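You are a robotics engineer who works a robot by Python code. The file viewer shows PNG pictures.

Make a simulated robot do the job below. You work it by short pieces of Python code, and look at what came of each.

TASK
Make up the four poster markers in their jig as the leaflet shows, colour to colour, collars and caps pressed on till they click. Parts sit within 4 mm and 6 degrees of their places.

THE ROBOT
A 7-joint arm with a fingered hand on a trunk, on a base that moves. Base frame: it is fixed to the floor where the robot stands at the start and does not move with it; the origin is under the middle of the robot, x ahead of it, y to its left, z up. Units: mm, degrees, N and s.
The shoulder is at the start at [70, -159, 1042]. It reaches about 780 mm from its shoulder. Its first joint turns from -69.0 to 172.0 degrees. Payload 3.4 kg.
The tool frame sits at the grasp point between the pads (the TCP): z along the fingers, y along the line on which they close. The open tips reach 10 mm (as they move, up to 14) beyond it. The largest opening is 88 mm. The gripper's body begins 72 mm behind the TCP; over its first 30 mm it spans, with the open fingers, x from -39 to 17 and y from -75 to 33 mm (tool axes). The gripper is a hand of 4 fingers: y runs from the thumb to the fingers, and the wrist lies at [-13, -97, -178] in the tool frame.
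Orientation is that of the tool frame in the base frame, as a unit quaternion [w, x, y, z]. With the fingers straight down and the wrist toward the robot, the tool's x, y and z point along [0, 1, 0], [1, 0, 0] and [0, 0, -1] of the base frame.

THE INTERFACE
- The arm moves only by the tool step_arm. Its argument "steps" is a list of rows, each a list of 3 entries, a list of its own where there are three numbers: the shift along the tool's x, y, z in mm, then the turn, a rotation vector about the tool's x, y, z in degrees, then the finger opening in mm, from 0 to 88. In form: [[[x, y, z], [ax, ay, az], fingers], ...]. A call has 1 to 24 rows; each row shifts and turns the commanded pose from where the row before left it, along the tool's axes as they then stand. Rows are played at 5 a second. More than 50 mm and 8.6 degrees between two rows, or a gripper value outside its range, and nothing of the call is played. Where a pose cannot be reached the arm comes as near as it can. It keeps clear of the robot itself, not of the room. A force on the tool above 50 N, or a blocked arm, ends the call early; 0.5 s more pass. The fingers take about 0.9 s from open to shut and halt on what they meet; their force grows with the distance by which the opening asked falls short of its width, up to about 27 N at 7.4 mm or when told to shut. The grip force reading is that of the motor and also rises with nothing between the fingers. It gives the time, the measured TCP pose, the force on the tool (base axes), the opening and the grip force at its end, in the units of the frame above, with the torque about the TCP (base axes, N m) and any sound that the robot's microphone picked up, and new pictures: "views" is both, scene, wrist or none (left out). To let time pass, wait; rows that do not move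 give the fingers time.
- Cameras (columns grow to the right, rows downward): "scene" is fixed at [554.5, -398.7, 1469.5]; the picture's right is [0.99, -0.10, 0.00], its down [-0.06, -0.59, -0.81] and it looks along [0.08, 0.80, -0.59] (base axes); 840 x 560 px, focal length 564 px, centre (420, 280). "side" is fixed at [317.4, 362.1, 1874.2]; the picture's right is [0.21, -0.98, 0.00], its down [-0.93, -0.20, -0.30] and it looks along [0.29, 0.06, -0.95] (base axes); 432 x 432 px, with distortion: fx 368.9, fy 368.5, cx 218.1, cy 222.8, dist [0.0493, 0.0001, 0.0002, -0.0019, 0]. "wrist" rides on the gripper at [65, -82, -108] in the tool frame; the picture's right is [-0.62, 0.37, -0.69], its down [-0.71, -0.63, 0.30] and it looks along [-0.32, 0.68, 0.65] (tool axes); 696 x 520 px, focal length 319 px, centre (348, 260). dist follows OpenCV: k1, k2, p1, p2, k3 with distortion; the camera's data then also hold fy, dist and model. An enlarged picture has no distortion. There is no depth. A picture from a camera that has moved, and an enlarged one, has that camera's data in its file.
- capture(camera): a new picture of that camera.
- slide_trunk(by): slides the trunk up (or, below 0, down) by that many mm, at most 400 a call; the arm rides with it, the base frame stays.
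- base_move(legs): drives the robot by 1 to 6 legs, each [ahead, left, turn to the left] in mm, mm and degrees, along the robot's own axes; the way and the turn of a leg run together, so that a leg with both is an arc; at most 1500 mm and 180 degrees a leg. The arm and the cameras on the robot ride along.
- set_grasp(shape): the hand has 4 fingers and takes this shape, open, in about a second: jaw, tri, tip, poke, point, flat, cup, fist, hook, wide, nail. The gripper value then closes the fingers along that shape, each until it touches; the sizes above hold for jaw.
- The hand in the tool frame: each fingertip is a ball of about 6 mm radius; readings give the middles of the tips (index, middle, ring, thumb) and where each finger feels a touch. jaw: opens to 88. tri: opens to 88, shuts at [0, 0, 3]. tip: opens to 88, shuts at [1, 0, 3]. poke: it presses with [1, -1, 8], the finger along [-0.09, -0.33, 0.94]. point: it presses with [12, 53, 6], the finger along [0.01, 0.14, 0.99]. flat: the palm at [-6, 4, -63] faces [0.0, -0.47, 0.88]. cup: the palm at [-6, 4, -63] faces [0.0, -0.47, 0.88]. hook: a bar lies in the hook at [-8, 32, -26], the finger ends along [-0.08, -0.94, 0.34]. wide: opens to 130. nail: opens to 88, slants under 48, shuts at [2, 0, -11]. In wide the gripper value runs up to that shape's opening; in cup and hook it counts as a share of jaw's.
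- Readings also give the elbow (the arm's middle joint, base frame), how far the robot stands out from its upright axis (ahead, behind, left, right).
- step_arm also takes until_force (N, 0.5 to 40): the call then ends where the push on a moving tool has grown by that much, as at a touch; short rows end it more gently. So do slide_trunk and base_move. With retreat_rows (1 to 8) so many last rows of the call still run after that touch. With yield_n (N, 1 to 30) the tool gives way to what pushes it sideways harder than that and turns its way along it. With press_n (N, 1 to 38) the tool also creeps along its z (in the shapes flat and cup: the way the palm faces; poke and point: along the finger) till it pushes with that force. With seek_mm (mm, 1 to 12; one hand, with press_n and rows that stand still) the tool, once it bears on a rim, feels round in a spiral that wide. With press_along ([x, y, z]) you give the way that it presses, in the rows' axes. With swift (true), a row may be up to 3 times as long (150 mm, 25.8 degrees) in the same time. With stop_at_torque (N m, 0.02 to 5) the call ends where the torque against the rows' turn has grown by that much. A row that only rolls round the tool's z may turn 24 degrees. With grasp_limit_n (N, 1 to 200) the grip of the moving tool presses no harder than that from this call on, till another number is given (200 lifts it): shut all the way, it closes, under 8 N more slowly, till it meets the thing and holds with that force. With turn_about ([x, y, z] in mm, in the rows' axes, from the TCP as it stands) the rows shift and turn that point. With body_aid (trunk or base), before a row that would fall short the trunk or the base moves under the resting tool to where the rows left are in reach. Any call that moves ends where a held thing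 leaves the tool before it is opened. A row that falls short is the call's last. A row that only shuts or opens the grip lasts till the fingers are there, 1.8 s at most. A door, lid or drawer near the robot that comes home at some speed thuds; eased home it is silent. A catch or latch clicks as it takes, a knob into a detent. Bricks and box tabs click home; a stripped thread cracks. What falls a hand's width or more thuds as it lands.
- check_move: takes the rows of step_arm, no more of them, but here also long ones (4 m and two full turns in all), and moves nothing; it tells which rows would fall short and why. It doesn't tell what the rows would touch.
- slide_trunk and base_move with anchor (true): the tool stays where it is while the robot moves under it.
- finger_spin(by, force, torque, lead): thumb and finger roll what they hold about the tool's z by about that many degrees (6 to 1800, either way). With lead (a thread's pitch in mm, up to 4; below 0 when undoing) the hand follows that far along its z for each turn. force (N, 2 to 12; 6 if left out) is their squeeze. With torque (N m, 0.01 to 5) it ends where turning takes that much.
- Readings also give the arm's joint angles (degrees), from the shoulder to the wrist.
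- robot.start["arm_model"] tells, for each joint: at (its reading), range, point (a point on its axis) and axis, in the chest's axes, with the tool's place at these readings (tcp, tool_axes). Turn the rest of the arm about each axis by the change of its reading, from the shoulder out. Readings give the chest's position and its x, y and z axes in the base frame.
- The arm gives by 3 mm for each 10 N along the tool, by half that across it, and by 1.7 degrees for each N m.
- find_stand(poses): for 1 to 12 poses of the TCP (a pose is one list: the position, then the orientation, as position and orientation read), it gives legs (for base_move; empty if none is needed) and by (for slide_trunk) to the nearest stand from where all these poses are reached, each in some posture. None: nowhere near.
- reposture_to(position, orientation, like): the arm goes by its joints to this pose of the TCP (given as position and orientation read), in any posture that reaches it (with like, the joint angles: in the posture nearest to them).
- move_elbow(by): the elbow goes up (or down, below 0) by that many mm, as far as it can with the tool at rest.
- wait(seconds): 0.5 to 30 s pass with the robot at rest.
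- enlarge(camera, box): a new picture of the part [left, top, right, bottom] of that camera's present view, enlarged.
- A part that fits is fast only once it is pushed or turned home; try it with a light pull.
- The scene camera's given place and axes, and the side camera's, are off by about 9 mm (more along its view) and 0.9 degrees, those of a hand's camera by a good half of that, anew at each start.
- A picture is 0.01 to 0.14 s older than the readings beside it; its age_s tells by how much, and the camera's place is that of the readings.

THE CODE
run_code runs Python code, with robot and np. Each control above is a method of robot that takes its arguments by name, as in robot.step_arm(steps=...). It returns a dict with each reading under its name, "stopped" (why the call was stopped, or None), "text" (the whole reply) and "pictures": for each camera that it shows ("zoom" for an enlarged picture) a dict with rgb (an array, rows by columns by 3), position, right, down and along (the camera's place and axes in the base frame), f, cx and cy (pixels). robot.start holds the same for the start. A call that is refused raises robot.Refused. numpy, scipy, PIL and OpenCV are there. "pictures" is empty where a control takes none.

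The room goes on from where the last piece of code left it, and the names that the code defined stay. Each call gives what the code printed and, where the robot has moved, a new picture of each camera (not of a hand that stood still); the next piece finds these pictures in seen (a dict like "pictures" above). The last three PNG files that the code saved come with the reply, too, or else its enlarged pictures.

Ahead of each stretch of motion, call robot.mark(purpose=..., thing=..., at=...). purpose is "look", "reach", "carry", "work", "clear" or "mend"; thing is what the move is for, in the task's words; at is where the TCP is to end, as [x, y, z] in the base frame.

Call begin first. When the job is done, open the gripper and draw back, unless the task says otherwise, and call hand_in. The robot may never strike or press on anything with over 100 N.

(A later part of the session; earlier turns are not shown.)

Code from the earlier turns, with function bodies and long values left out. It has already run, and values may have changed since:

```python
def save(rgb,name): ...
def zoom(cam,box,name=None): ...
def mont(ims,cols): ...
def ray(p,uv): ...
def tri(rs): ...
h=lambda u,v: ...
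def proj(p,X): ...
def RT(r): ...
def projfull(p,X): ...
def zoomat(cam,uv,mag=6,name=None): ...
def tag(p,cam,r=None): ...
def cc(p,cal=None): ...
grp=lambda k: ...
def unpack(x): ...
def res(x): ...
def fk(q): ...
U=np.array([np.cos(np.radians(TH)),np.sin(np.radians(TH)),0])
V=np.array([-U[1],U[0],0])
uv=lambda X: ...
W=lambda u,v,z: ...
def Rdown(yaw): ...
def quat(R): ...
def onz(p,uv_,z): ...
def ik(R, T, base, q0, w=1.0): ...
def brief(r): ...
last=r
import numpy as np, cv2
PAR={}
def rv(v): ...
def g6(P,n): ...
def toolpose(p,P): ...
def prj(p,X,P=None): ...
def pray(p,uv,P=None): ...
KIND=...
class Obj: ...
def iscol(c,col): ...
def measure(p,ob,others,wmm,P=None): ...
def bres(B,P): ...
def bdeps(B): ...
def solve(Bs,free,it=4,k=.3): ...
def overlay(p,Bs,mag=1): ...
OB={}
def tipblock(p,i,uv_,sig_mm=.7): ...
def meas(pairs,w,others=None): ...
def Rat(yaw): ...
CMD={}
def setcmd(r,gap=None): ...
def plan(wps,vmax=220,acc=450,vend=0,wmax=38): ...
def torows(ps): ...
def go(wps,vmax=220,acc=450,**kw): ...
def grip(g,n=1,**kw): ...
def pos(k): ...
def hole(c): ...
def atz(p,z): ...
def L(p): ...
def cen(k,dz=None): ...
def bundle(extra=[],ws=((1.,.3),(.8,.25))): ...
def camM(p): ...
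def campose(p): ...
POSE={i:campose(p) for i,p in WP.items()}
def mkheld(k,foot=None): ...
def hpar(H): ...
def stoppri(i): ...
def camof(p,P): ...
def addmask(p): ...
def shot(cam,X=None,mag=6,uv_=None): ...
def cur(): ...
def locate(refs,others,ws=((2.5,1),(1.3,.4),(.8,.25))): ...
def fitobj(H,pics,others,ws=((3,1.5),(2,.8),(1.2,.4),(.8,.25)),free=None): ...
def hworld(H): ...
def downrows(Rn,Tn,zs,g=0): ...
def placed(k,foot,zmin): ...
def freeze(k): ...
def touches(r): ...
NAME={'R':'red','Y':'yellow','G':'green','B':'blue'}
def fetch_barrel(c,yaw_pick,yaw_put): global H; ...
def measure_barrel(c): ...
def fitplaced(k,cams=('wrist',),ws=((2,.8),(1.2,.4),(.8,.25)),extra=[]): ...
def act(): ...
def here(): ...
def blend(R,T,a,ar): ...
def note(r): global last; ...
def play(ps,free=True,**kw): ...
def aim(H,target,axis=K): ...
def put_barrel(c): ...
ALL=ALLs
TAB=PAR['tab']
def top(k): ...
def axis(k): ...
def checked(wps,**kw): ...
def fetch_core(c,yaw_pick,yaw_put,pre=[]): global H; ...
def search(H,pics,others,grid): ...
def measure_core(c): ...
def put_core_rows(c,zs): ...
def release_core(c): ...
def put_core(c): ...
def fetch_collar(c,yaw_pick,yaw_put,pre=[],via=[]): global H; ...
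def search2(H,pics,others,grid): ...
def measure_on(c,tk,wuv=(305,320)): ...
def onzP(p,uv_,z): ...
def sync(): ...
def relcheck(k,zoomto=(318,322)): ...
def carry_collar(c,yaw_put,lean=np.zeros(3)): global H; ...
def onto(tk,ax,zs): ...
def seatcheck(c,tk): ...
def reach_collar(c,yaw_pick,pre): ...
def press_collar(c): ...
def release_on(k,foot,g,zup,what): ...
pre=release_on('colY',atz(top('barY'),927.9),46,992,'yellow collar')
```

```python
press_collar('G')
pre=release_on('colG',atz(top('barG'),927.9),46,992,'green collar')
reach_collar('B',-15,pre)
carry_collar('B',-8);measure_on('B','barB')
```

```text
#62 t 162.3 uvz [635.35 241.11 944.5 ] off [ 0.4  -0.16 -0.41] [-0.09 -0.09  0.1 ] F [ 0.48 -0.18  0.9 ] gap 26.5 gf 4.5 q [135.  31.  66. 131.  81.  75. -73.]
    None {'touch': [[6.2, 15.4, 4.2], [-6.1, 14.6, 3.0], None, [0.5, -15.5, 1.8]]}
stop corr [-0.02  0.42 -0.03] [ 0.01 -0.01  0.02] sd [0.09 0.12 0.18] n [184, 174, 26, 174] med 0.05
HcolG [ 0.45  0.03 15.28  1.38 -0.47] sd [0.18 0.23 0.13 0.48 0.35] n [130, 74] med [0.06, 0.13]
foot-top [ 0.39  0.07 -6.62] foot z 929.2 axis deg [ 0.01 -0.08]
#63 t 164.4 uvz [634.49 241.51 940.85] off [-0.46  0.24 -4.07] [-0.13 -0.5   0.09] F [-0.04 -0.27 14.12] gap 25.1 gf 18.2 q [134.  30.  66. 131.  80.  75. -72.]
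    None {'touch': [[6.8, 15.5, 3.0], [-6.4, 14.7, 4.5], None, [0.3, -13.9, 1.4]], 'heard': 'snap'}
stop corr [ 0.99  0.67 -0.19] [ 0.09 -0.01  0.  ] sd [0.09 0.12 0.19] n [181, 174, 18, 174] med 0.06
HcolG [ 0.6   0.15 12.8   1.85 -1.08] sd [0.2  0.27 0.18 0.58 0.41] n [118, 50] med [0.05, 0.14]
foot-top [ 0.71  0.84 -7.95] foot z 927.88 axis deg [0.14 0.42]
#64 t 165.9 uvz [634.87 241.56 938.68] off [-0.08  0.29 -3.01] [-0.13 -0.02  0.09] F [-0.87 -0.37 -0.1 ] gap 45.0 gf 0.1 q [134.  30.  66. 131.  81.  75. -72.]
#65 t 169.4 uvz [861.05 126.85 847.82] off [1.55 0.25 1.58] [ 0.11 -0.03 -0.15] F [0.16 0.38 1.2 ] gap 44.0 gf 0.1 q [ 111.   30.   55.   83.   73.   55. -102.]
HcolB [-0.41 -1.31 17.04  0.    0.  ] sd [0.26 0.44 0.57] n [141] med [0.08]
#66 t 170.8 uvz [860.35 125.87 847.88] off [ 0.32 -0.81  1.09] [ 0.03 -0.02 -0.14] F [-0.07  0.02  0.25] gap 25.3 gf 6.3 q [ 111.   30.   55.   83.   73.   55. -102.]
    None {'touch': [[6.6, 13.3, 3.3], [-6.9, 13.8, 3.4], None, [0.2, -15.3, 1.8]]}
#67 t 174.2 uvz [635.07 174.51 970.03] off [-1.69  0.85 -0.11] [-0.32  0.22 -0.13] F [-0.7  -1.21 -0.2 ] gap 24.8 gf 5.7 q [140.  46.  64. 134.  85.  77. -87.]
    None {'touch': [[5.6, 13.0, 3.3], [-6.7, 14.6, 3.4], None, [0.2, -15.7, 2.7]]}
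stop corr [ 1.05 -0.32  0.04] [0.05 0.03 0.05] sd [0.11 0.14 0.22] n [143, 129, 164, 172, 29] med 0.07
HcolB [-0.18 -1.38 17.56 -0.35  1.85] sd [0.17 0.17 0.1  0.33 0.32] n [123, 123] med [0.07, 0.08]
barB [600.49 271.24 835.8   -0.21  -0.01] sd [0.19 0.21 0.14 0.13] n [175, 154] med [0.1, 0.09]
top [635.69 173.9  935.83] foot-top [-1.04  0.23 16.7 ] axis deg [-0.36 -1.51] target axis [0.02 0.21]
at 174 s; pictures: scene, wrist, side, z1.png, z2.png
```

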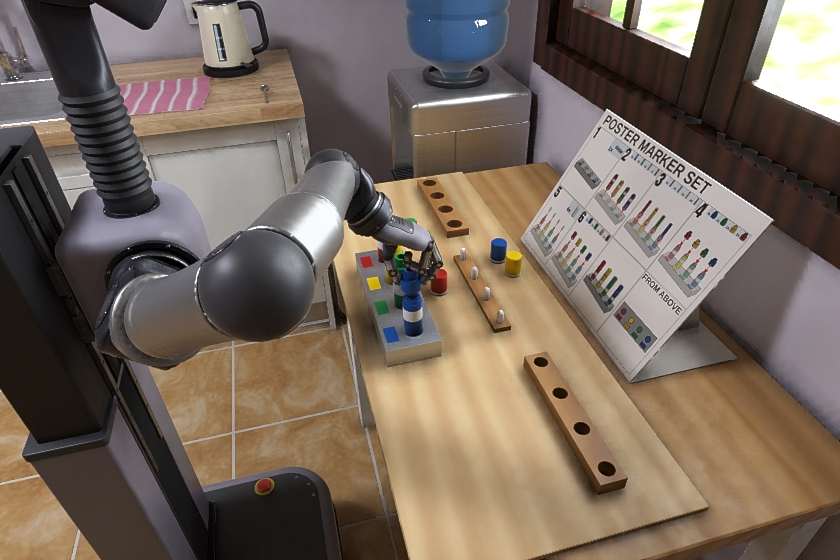

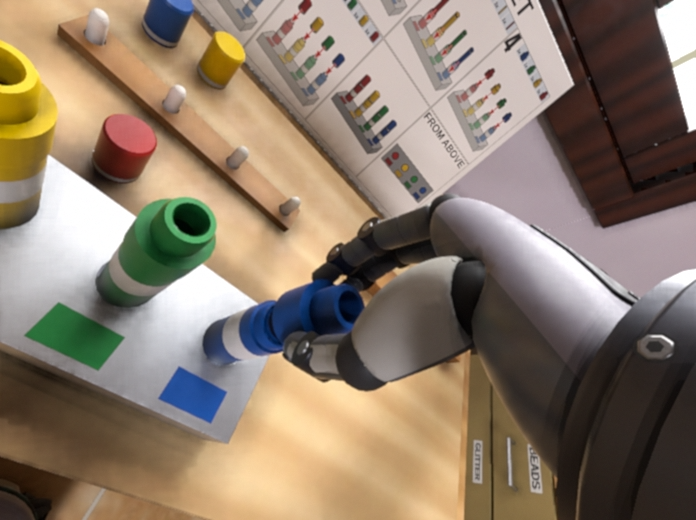

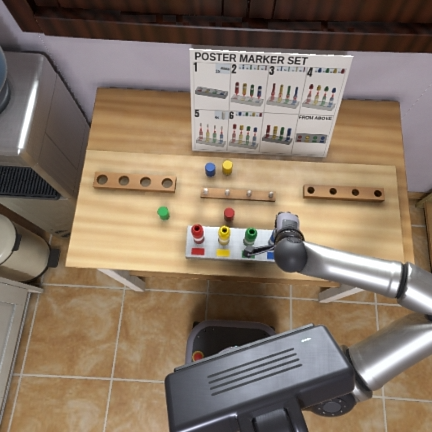

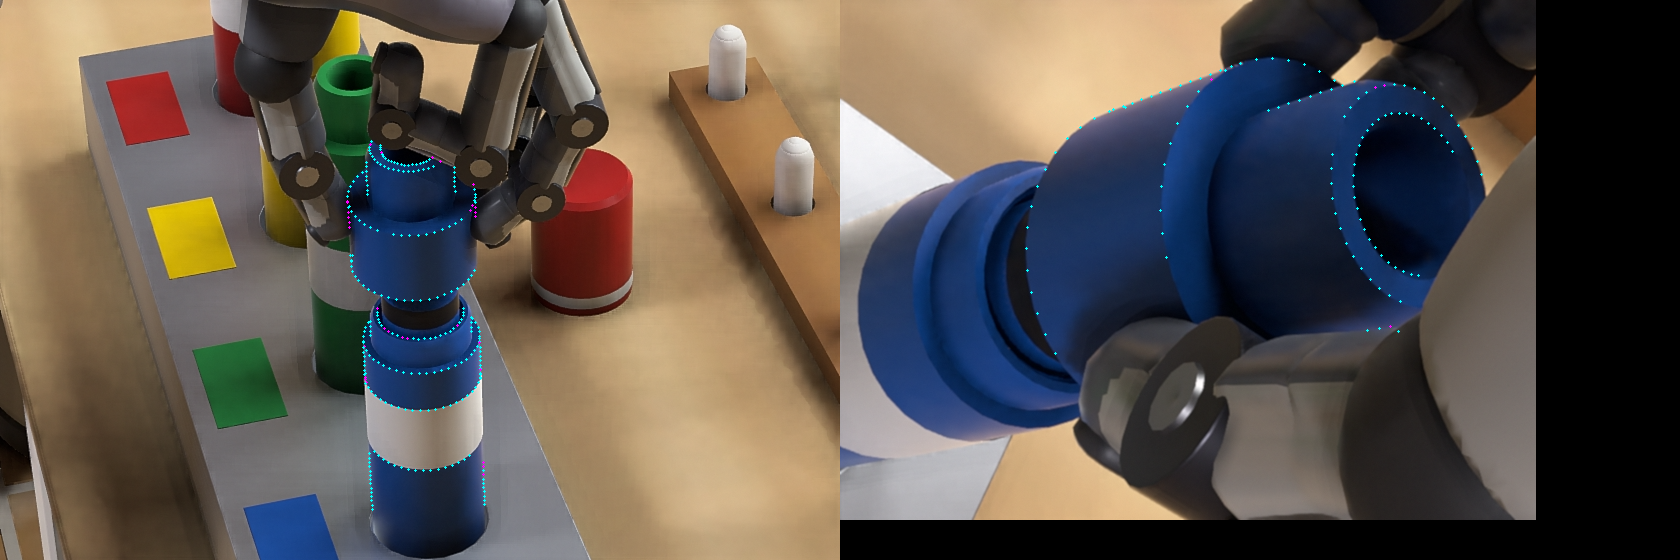

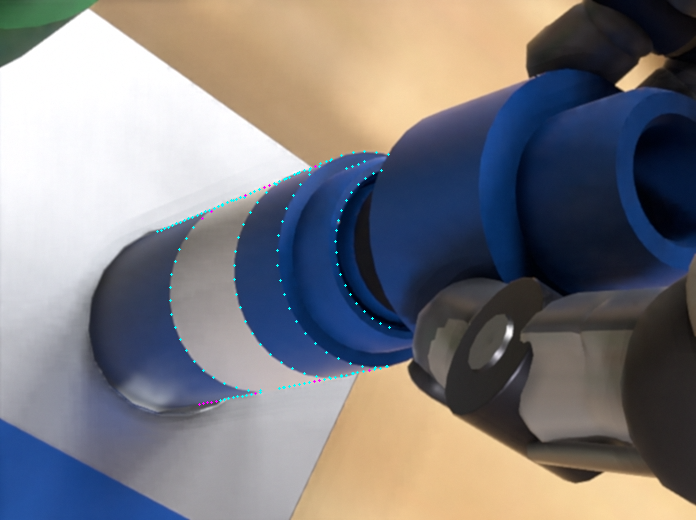

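```python
press_collar('B')
pre=release_on('colB',atz(top('barB'),927.9),46,990,'blue collar');H=None
def reach_nib(k,yaw,pre,zt=990):
    g=pos(k)+[0,0,26]
    robot.mark(purpose='reach',thing='nib',at=L(g))
    checked(pre+[dict(p=atz(g,zt-30),r=50,R=Rat(yaw),g=32),dict(p=atz(g,876)),dict(p=g,g=26,v=70)])
pre[0]['r']=20;pre.append(dict(p=atz(CMD['T']+50*U,990),r=30,g=40))
reach_nib('n4',-15,pre)
wh=shot('wrist',cen('n4'),6);sh=shot('scene',cen('n4'))
save(mont([sh['rgb'],wh['rgb']],2),'z1.png');print(last['fingertips'],last['elbow'])
```

```text
#68 t 176.5 uvz [638.36 175.1  947.35] off [1.05 0.87 0.97] [ 0.15 -0.27 -0.03] F [-0.41 -0.64  0.3 ] gap 24.8 gf 5.7 q [138.  44.  61. 135.  80.  76. -84.]
    None {'touch': [[5.7, 13.0, 3.4], [-6.7, 15.0, 3.2], None, [-0.3, -16.1, 3.2]]}
stop corr [ 0.07 -1.13 -0.6 ] [-0.02  0.01 -0.02] sd [0.1  0.13 0.2 ] n [137, 65, 164, 171] med 0.06
HcolB [-0.21 -1.61 17.4  -0.01  1.71] sd [0.18 0.17 0.1  0.34 0.33] n [121, 126] med [0.06, 0.09]
foot-top [ 1.06 -0.42 -6.46] foot z 929.36 axis deg [-0.06 -0.01]
#69 t 178.5 uvz [638.51 174.13 943.41] off [ 1.19 -0.1  -2.98] [ 0.17 -0.74  0.06] F [-0.76  0.12 14.21] gap 22.3 gf 17.5 q [137.  44.  60. 135.  79.  75. -83.]
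    None {'touch': [[6.6, 12.5, 2.7], [-7.0, 13.5, 3.2], None, [-0.2, -16.1, 1.9]], 'heard': 'snap'}
stop corr [-0.11  0.58 -0.61] [ 0.05 -0.05 -0.06] sd [0.1  0.12 0.2 ] n [137, 65, 164, 172] med 0.07
HcolB [-0.82 -1.65 14.86  1.16  1.54] sd [0.2  0.21 0.13 0.43 0.36] n [113, 93] med [0.06, 0.17]
foot-top [ 1.05 -0.19 -7.88] foot z 927.95 axis deg [ 0.59 -0.08]
#70 t 180.1 uvz [638.09 174.01 941.17] off [ 0.77 -0.22 -3.09] [ 0.03 -0.28 -0.01] F [-0.64 -0.2   0.4 ] gap 45.3 gf 0.0 q [137.  44.  60. 135.  80.  75. -84.]
#71 t 182.7 uvz [788.   179.98 856.27] off [ 0.5  -0.66  0.03] [-0.   -0.11  0.15] F [ 0.15 -0.94  0.1 ] gap 28.0 gf 0.0 q [118.  29.  54. 102.  70.  62. -86.]
[[7.2, 18.6, 2.7], [-6.8, 19.0, 3.2], [-20.8, -5.9, -46.3], [-0.1, -20.2, 2.1]] [532.8, 57.9, 1145.4]
at 183 s; pictures: scene, wrist, side, z2.png, z1.png
```

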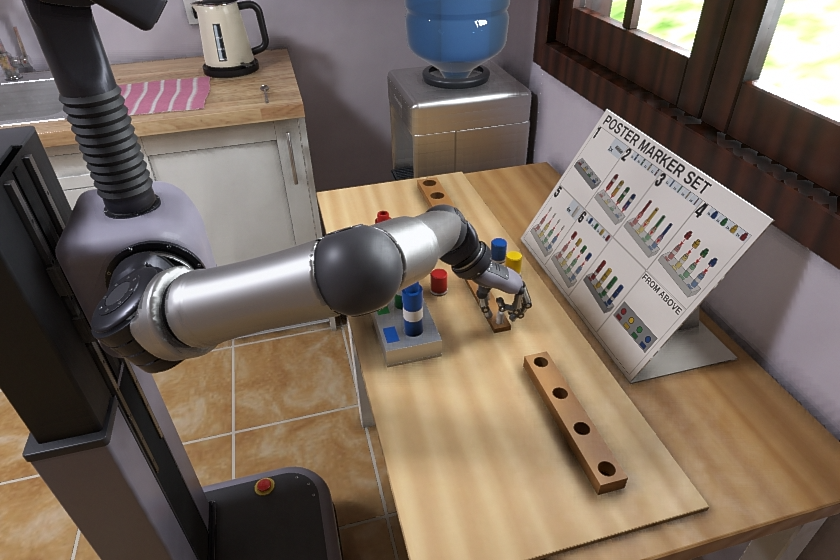

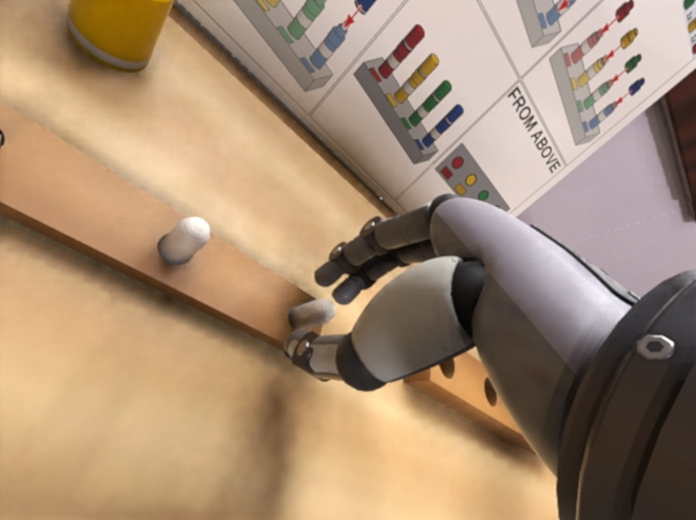

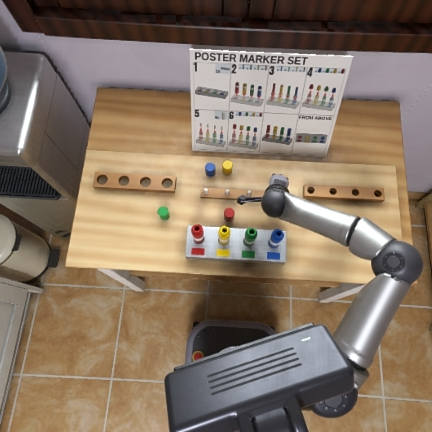

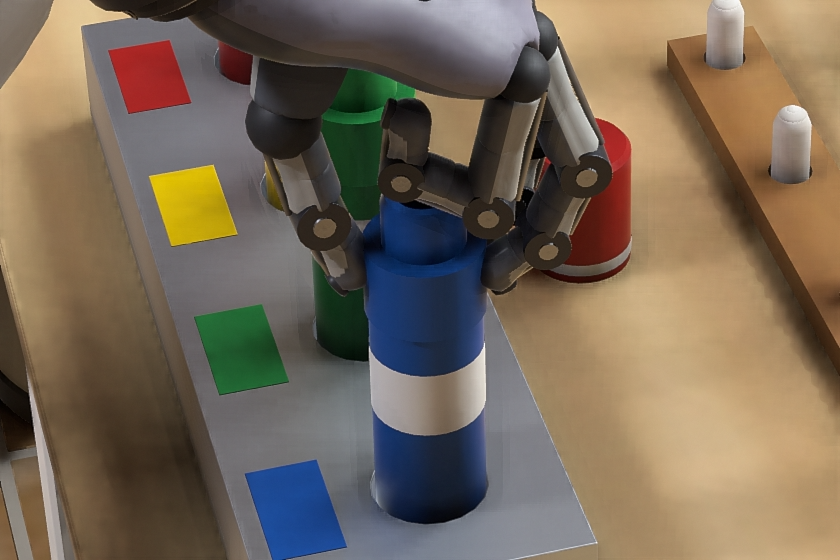

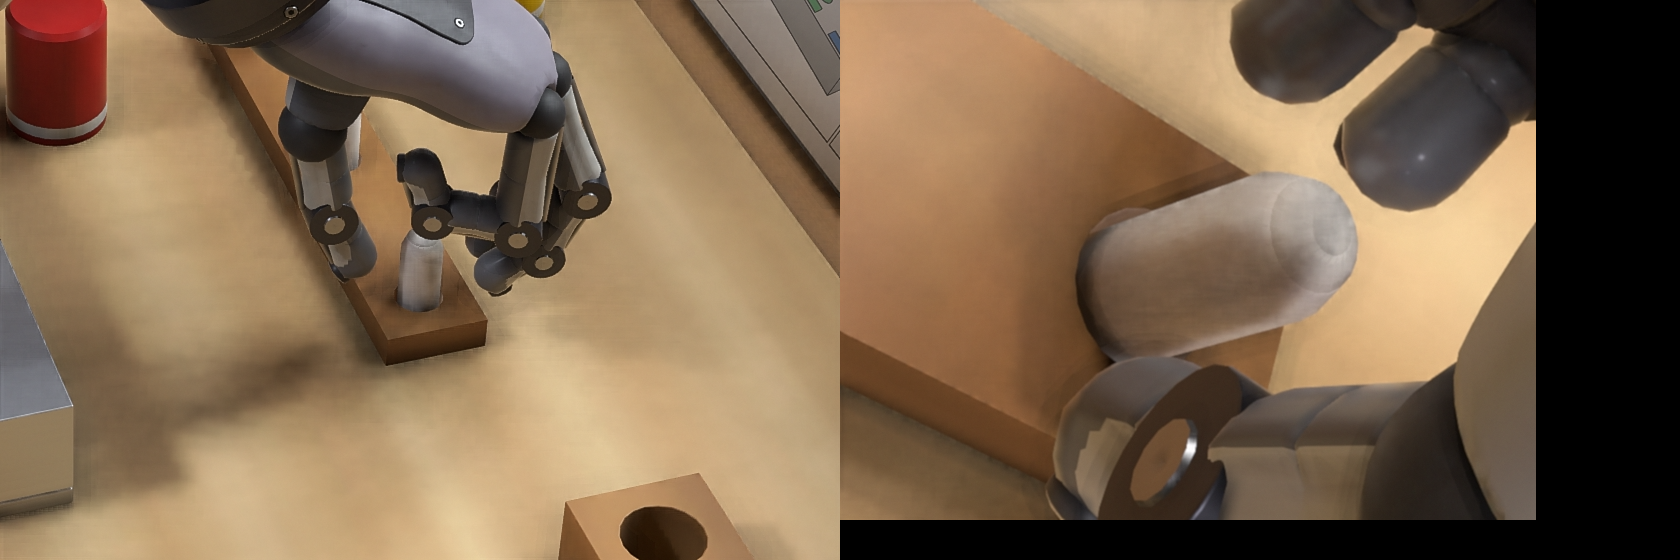

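```python
def nibcheck(k):
    Hh=mkheld(k);Hh.zmin=843;wh=shot('wrist',cen(k),6);sh=shot('scene',cen(k));oth=[o for o in ALL if o.name!=k]
    refs=[(shot('wrist',cen(j),5),OB[j]) for j in('n1','n2','n3','capY','capB','capR') if j!=k and OB[j].zname=='tab']
    Bs=locate(refs,ALL);Hh=mkheld(k);Hh.zmin=843;print('by place',np.array([PAR[a] for a in hpar(Hh)]))
    Bh=fitobj(Hh,[wh,sh],oth,ws=((2,.8),(1.2,.4),(.8,.25)),free=hpar(Hh)[:3])
    save(mont([overlay(sh,Bh),overlay(wh,Bh)],2),'z1.png');return Hh
Hh=nibcheck('n4')
```

```text
stop corr [0.54 0.02 0.69] [ 0.02 -0.01  0.01] sd [0.35 0.13 0.39] n [29, 98] med 0.06
by place [ 0.32 -1.23 26.71  0.    0.  ]
Hn4 [ 0.4  -1.17 26.84  0.    0.  ] sd [0.19 0.17 0.36] n [26, 15] med [0.01, 0.06]
at 183 s; pictures: z1.png
```

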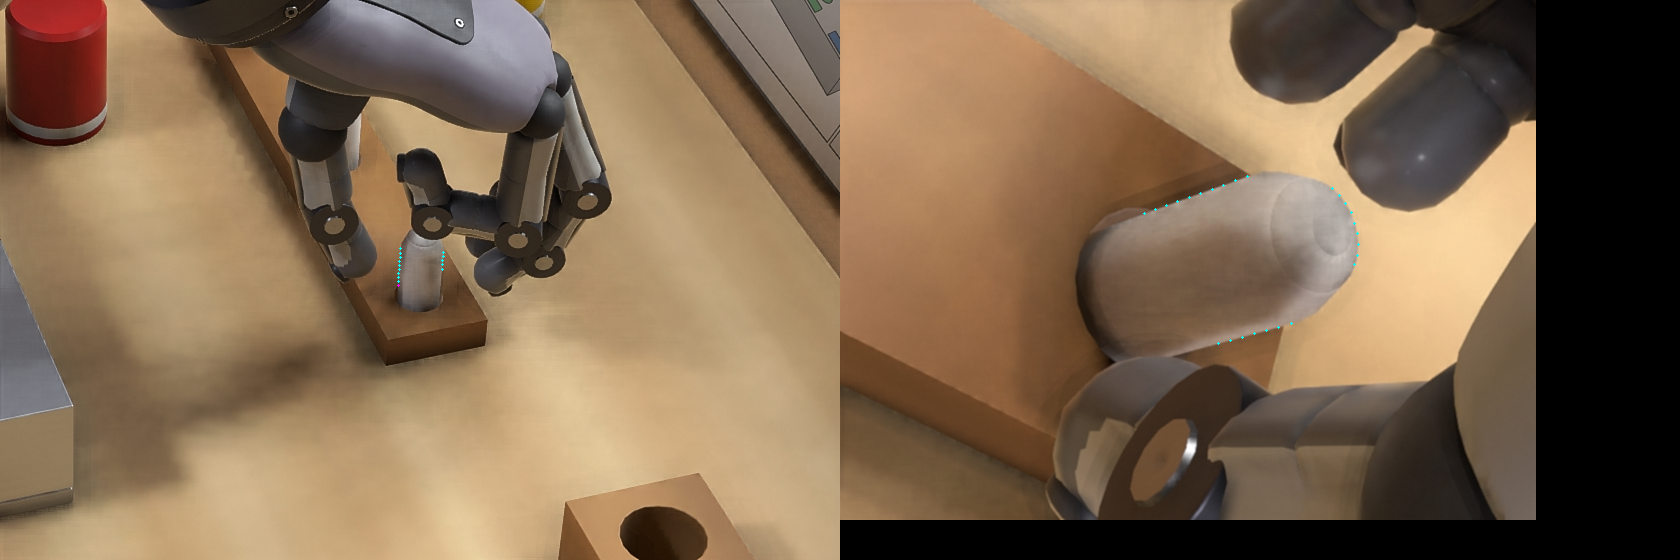

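```python
def grip_nib(Hh):
    d=np.array([PAR[a] for a in hpar(Hh)[:3]])-[.2,.3,25.7];T=CMD['T']+CMD['R']@d
    r=play([(T,CMD['R'],20),(T,CMD['R'],0)],free=False,grasp_limit_n=5);print(r['fingertips']);return r
r=grip_nib(Hh)
wh=shot('wrist',cen('n4'),6);sh=shot('scene',cen('n4'))
save(mont([sh['rgb'],wh['rgb']],2),'z1.png')
```

```text
#72 t 185.0 uvz [786.81 180.53 856.01] off [ 0.51 -0.45  0.91] [ 0.   -0.18  0.08] F [ 1.87 -1.01  0.8 ] gap 4.4 gf 5.1 q [118.  29.  54. 102.  69.  62. -85.]
    None {'touch': [[4.2, 3.5, 3.8], [-5.2, 3.8, 4.1], None, [0.1, -6.3, 2.3]]}
[[6.5, 7.5, 3.5], [-6.6, 7.5, 3.2], [-20.6, -5.0, -50.7], [-0.7, -11.4, 2.2]]
at 185 s; pictures: scene, wrist, side, z1.png
```

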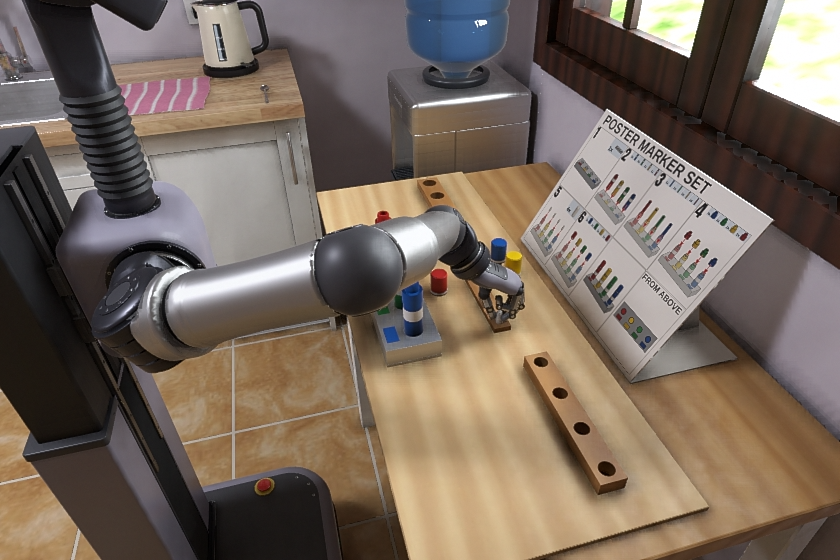

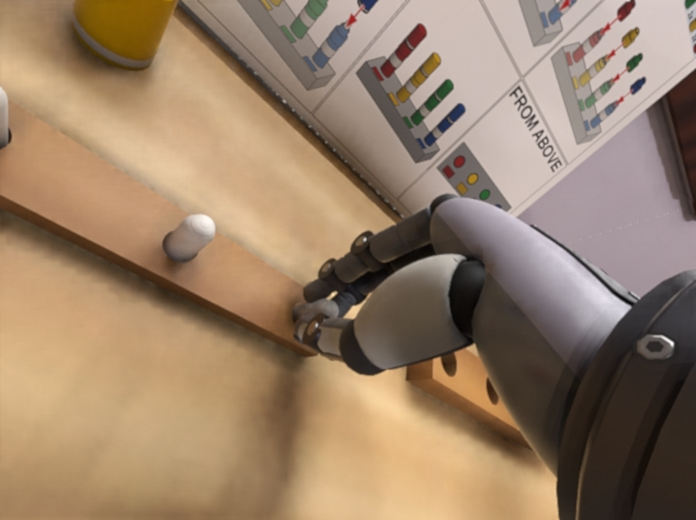

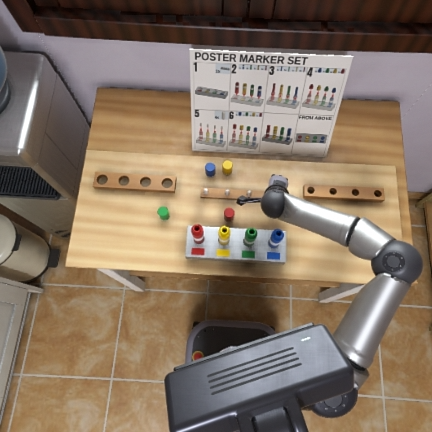

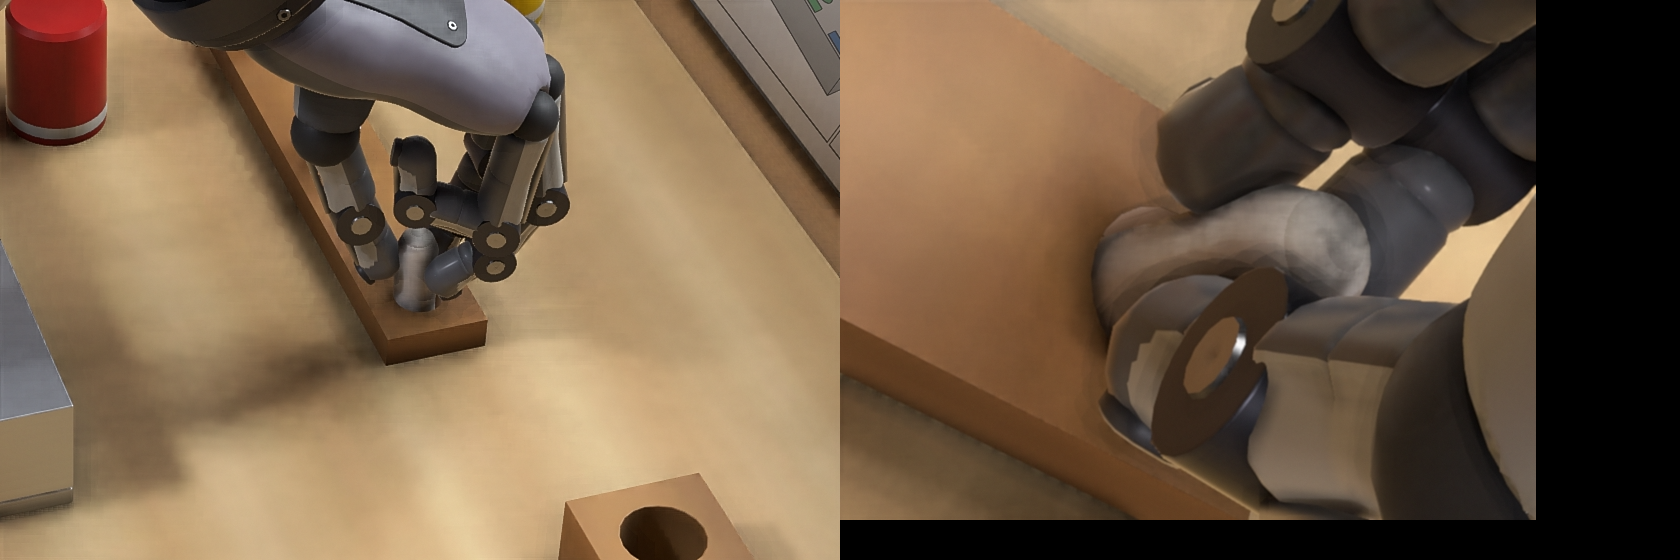

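```python
KIND['nib']['circ']=[('nib.r','nib.zc')];PAR['nib.zc']=1.
def carry_nib(k,c,yaw_put,relief=0.):
    global H
    z=POSE[cur()][1][2]-TAB
    H=mkheld(k,foot=[0,-1.2,z]);freeze(k)
    T=CMD['T']+CMD['R']@[0,relief,0];tg=top('col'+c)+[0,0,z+6]+Rat(yaw_put)@[0,1.2,0]
    robot.mark(purpose='carry',thing='nib',at=L(atz(tg,948+z)))
    r=checked([dict(p=T+[0,0,2],v=30),dict(p=T+[0,0,15],v=50),dict(p=atz(T,z+986),r=55),dict(p=atz(tg,z+986),r=12,R=Rat(yaw_put)),dict(p=tg)])
    assert sum(touches(r))==3
def measure_nib(c):
    tk='col'+c;b='bar'+c
    wj=shot('wrist',hole(c),mag=2);wh=shot('wrist',uv_=(298,322),mag=6);sh=shot('scene',top(tk)+[0,0,5])
    refs=[(wj,OB['jig'])]+[(shot('wrist',cen(k),5),OB[k]) for k in('capG','capB','capR','capY') if OB[k] in ALL and OB[k].zname=='tab']
    Bs=locate(refs,ALL+[H])
    wb=shot('wrist',top(b)-[0,0,5],4);Bb=fitobj(OB[b],[wb,sh],ALL+[H],ws=((1.5,.5),(.8,.25)),free=[b+a for a in('.x','.y','.tx','.ty')])
    Rb,tb=OB[b].pose(PAR);f=tb+Rb[:,2]*92;PAR[tk+'.x'],PAR[tk+'.y']=f[:2];PAR[tk+'.tx'],PAR[tk+'.ty']=PAR[b+'.tx'],PAR[b+'.ty']
    Bb+=fitobj(OB[tk],[wb,sh],ALL+[H],ws=((1.5,.5),(.8,.25)),free=[tk+a for a in('.x','.y','.z')])
    Bh=fitobj(H,[wh,sh],ALL,ws=((2.5,1),(2,.8),(1.2,.4),(.8,.25)))
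    R,t=hworld(H);print('top',uv(top(tk)),'foot-top',uv(t-top(tk)),'axis deg',np.degrees(uv(R[:,2]))[:2],'target axis',np.degrees(uv(axis(b)))[:2])
    s=overlay(sh,Bh+Bb,2);a=(prj(sh,top(tk))[0]*2).astype(int)
    save(mont([s[max(a[1]-340,0):a[1]+180,a[0]-348:a[0]+348],overlay(wh,Bh)],2),'z1.png');save(overlay(wb,Bb),'z2.png')
carry_nib('n4','B',-8,relief=.8);measure_nib('B')
```

```text
#73 t 188.4 uvz [637.18 172.31 995.64] off [ 0.3  -1.42  0.11] [ 0.06 -0.33 -0.28] F [ 0.32 -0.56  0.  ] gap 4.5 gf 5.0 q [143.  46.  65. 132.  89.  78. -90.]
    None {'touch': [[3.9, 3.9, 4.7], [-5.6, 3.8, 2.8], None, [-1.8, -6.0, 2.2]]}
stop corr [ 0.11  0.9  -0.73] [ 0.    0.04 -0.03] sd [0.13 0.16 0.23] n [149, 171, 168, 171] med 0.07
barB [600.78 271.02 835.8   -0.3    0.03] sd [0.25 0.24 0.19 0.19] n [117, 69] med [0.1, 0.15]
colB [600.8  271.21 928.14  -0.3    0.03] sd [0.06 0.07 0.1 ] n [154, 168] med [0.06, 0.1]
Hn4 [-1.08 -1.68 25.23  1.49 -0.3 ] sd [0.18 0.13 0.18 0.76 0.85] n [47, 43] med [0.03, 0.06]
top [636.   173.63 964.  ] foot-top [-0.41 -1.22  5.67] axis deg [1.23 0.01] target axis [0.08 0.29]
at 188 s; pictures: scene, wrist, side, z1.png, z2.png
```

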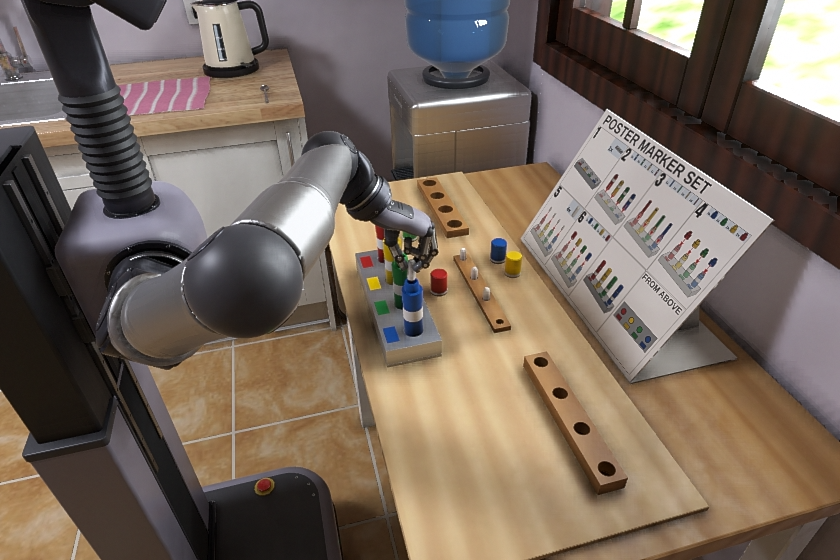

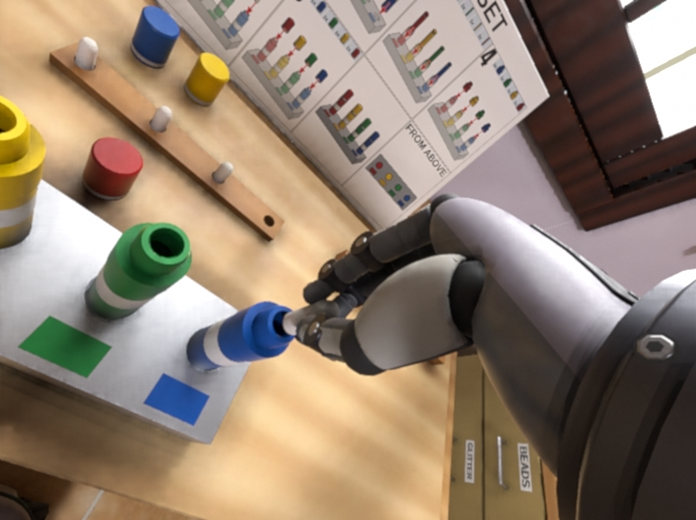

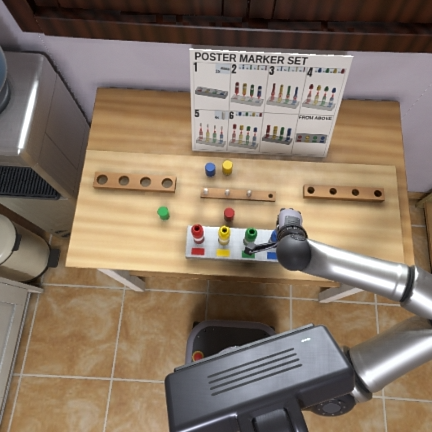

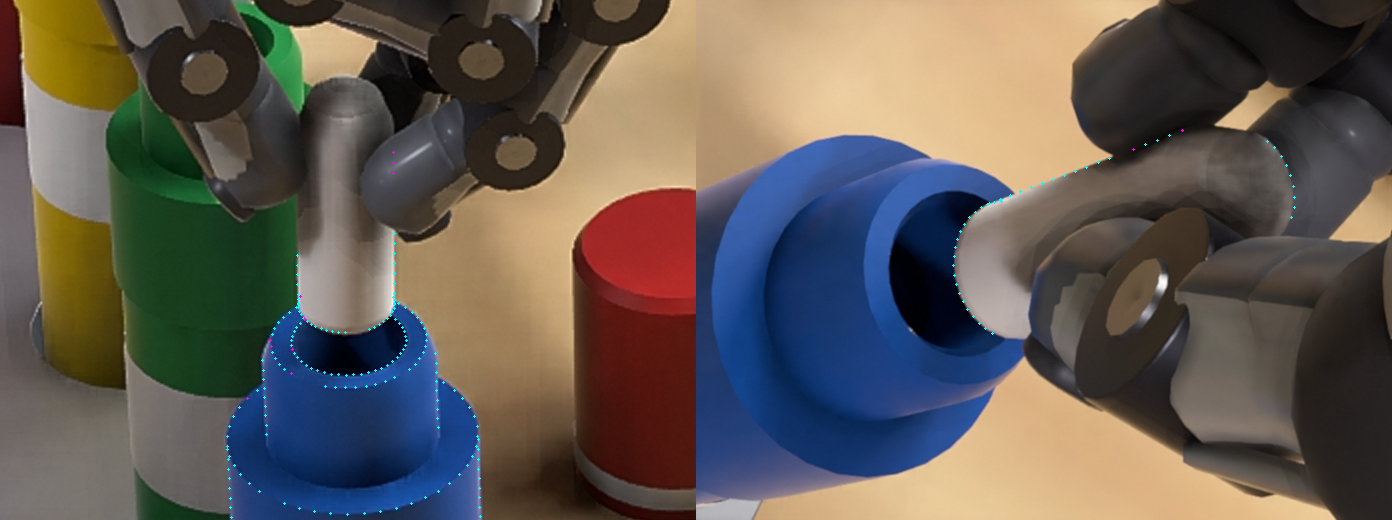

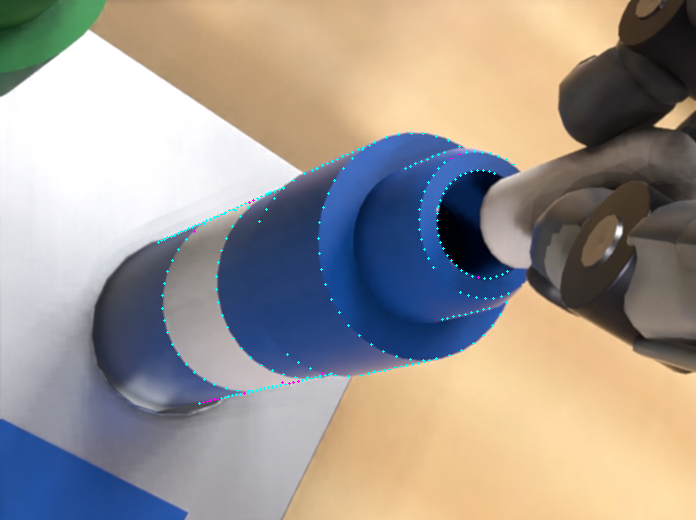

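```python
def put_nib(c,dmax=16.3):
    tk='col'+c;ps,Tn=onto(tk,axis('bar'+c),[3.5,1.5,-.5,-3,-6.5,-10,-12.5,-14,-15.2,-dmax])
    robot.mark(purpose='carry',thing='nib',at=L(ps[-1][0]))
    r=play(ps,free=False,until_force=2.5);d=Tn[2]-POSE[cur()][1][2];print('depth',round(d,1));return d
d=put_nib('B')
wh=shot('wrist',uv_=(298,322),mag=6);sh=shot('scene',top('colB'))
save(mont([sh['rgb'],wh['rgb']],2),'z1.png')
```

```text
#74 t 190.7 uvz [637.87 174.75 974.15] off [1.   0.26 0.52] [ 0.13 -0.04  0.31] F [ 0.75  0.89 -0.2 ] gap 4.5 gf 5.4 q [141.  46.  63. 134.  84.  76. -86.]
    None {'touch': [[2.7, 4.3, 3.0], [-6.1, 4.5, 2.3], None, [-1.4, -6.1, 1.8]]}
depth 15.8
at 191 s; pictures: scene, wrist, side, z1.png
```

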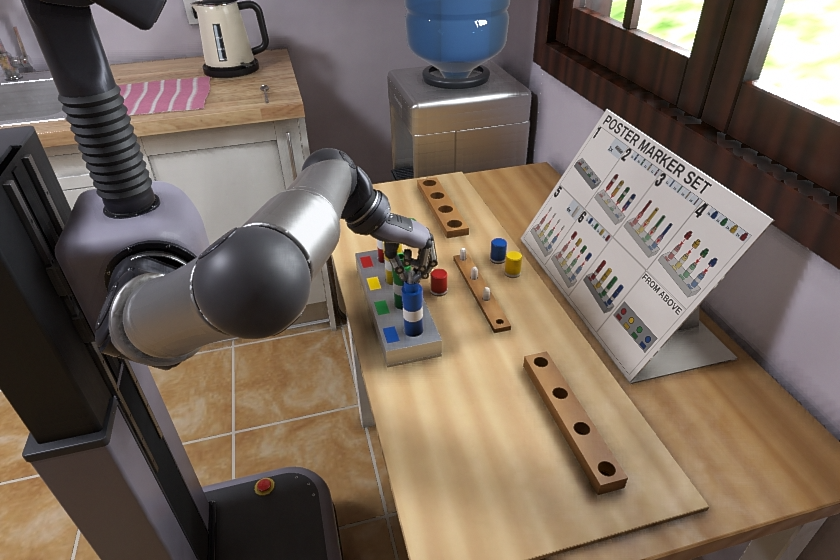

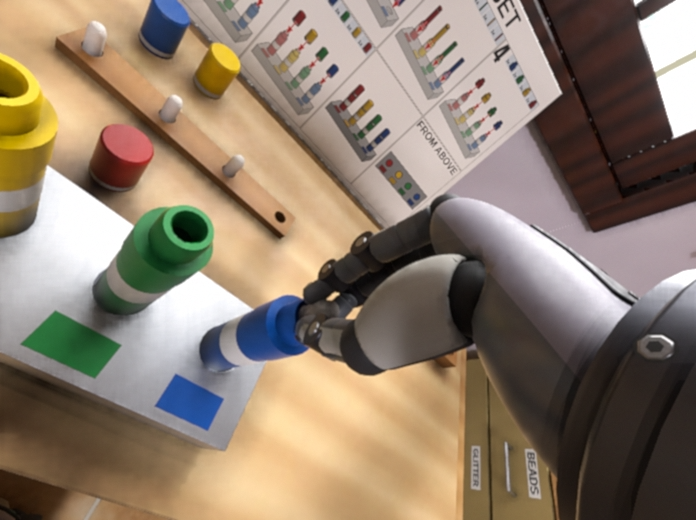

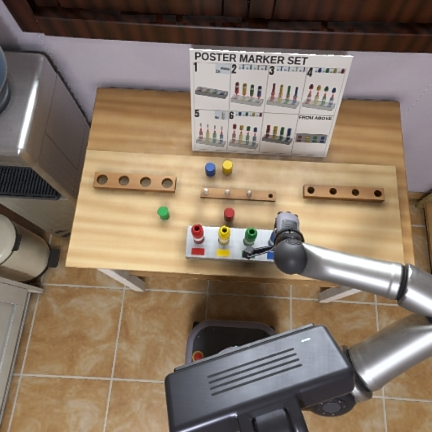

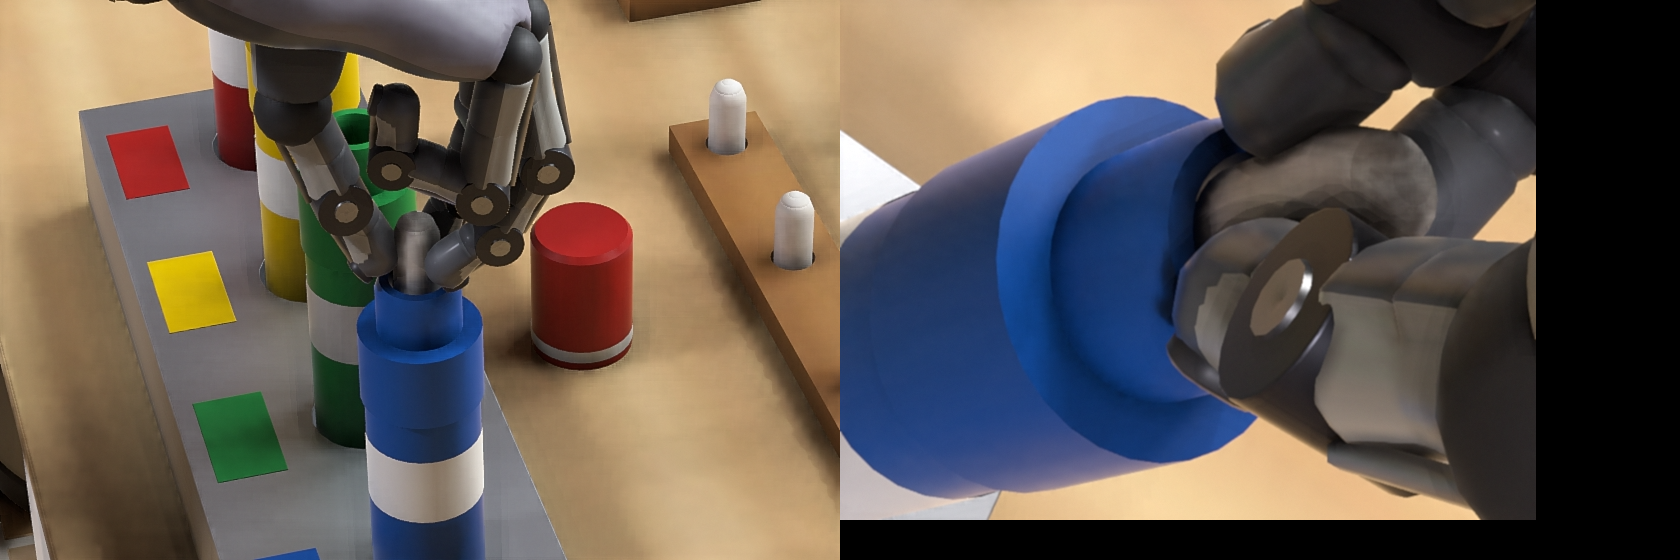

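```python
def release_nib(k,c):
    placed(k,atz(top('col'+c),948),965)
    robot.mark(purpose='clear',thing='nib',at=L(atz(CMD['T'],1005)))
    play([(CMD['T'],CMD['R'],24)],free=False)
    T=CMD['T'];return [dict(p=atz(T,1006),r=12,g=28),dict(p=atz(T+50*U+20*V,1006),r=30)]
def reach_nib(k,yaw,pre):
    g=pos(k)+[0,0,25.7]+Rat(yaw)@[.2,1.,0]
    robot.mark(purpose='reach',thing='nib',at=L(g))
    checked(pre+[dict(p=atz(g,970),r=50,R=Rat(yaw),g=30),dict(p=atz(g,876)),dict(p=g,g=26,v=70)])
def grip_nib(Hh):
    d=np.array([PAR[a] for a in hpar(Hh)[:3]])-[-.2,-1.,25.7];assert np.linalg.norm(d)<4;T=CMD['T']+CMD['R']@d
    r=play([(T,CMD['R'],20),(T,CMD['R'],0)],free=False,grasp_limit_n=5);assert sum(touches(r))==3;return r
pre=release_nib('n4','B');H=None
sh0=shot('scene',top('colB'));Bq=fitobj(OB['n4'],[sh0],ALL,ws=((2,.8),(1,.3)),free=['n4.x','n4.z']);save(overlay(sh0,Bq),'z3.png')
reach_nib('n3',-15,pre);Hh=nibcheck('n3');grip_nib(Hh)
carry_nib('n3','G',-8);measure_nib('G')
```

```text
#75 t 192.0 uvz [637.88 174.74 974.11] off [1.01 0.25 0.48] [ 0.12 -0.05  0.32] F [0.04 0.03 0.07] gap 23.1 gf 0.0 q [141.  46.  63. 134.  84.  76. -86.]
n4 [600.95 271.4  948.37   0.     0.  ] sd [0.22 0.42] n [15] med [0.05]
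#76 t 194.9 uvz [788.21 246.99 855.86] off [-0.18  1.53 -0.08] [-0.09 -0.03  0.04] F [ 0.86 -0.34 -0.2 ] gap 26.0 gf 0.1 q [116.  17.  56.  95.  74.  64. -81.]
stop corr [ 0.26 -0.34 -0.52] [ 0.02 -0.01  0.01] sd [0.17 0.07 0.2 ] n [10, 29, 159, 123, 14] med 0.07
by place [-1.34 -0.79 25.1   0.    0.  ]
Hn3 [-1.13 -0.75 25.12  0.    0.  ] sd [0.22 0.23 0.42] n [23, 10] med [0.01, 0.04]
#77 t 196.9 uvz [787.36 245.21 856.39] off [-0.96  0.17 -0.11] [-0.04 -0.07 -0.01] F [0.53 1.43 0.4 ] gap 4.9 gf 4.0 q [116.  17.  56.  96.  74.  64. -81.]
    None {'touch': [[4.6, 2.7, 4.5], [-5.6, 3.5, 2.5], None, [0.0, -5.7, 2.2]]}
#78 t 200.1 uvz [636.75 241.72 996.27] off [ 0.14 -0.11  0.36] [-0.05  0.13 -0.1 ] F [-0.38  0.16 -0.7 ] gap 3.1 gf 5.2 q [140.  31.  70. 125.  92.  78. -82.]
    None {'touch': [[3.9, 2.2, 4.2], [-4.9, 3.5, 3.1], None, [0.3, -6.1, 2.8]]}
stop corr [-0.71  0.1   0.18] [ 0.05 -0.01 -0.08] sd [0.11 0.16 0.17] n [216, 174, 111, 172] med 0.06
barG [589.58 339.36 835.8    0.2    0.07] sd [0.26 0.25 0.2  0.21] n [118, 21] med [0.09, 0.22]
colG [589.6  339.15 928.19   0.2    0.07] sd [0.06 0.07 0.09] n [152, 150] med [0.08, 0.08]
Hn3 [-0.38 -1.01 25.51 -1.58  1.53] sd [0.18 0.13 0.17 0.78 0.96] n [45, 44] med [0.04, 0.11]
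top [635.59 242.17 964.05] foot-top [-0.66 -0.58  6.89] axis deg [-1.67 -1.29] target axis [ 0.04 -0.21]
at 200 s; pictures: scene, wrist, side, z3.png, z1.png, z2.png
```

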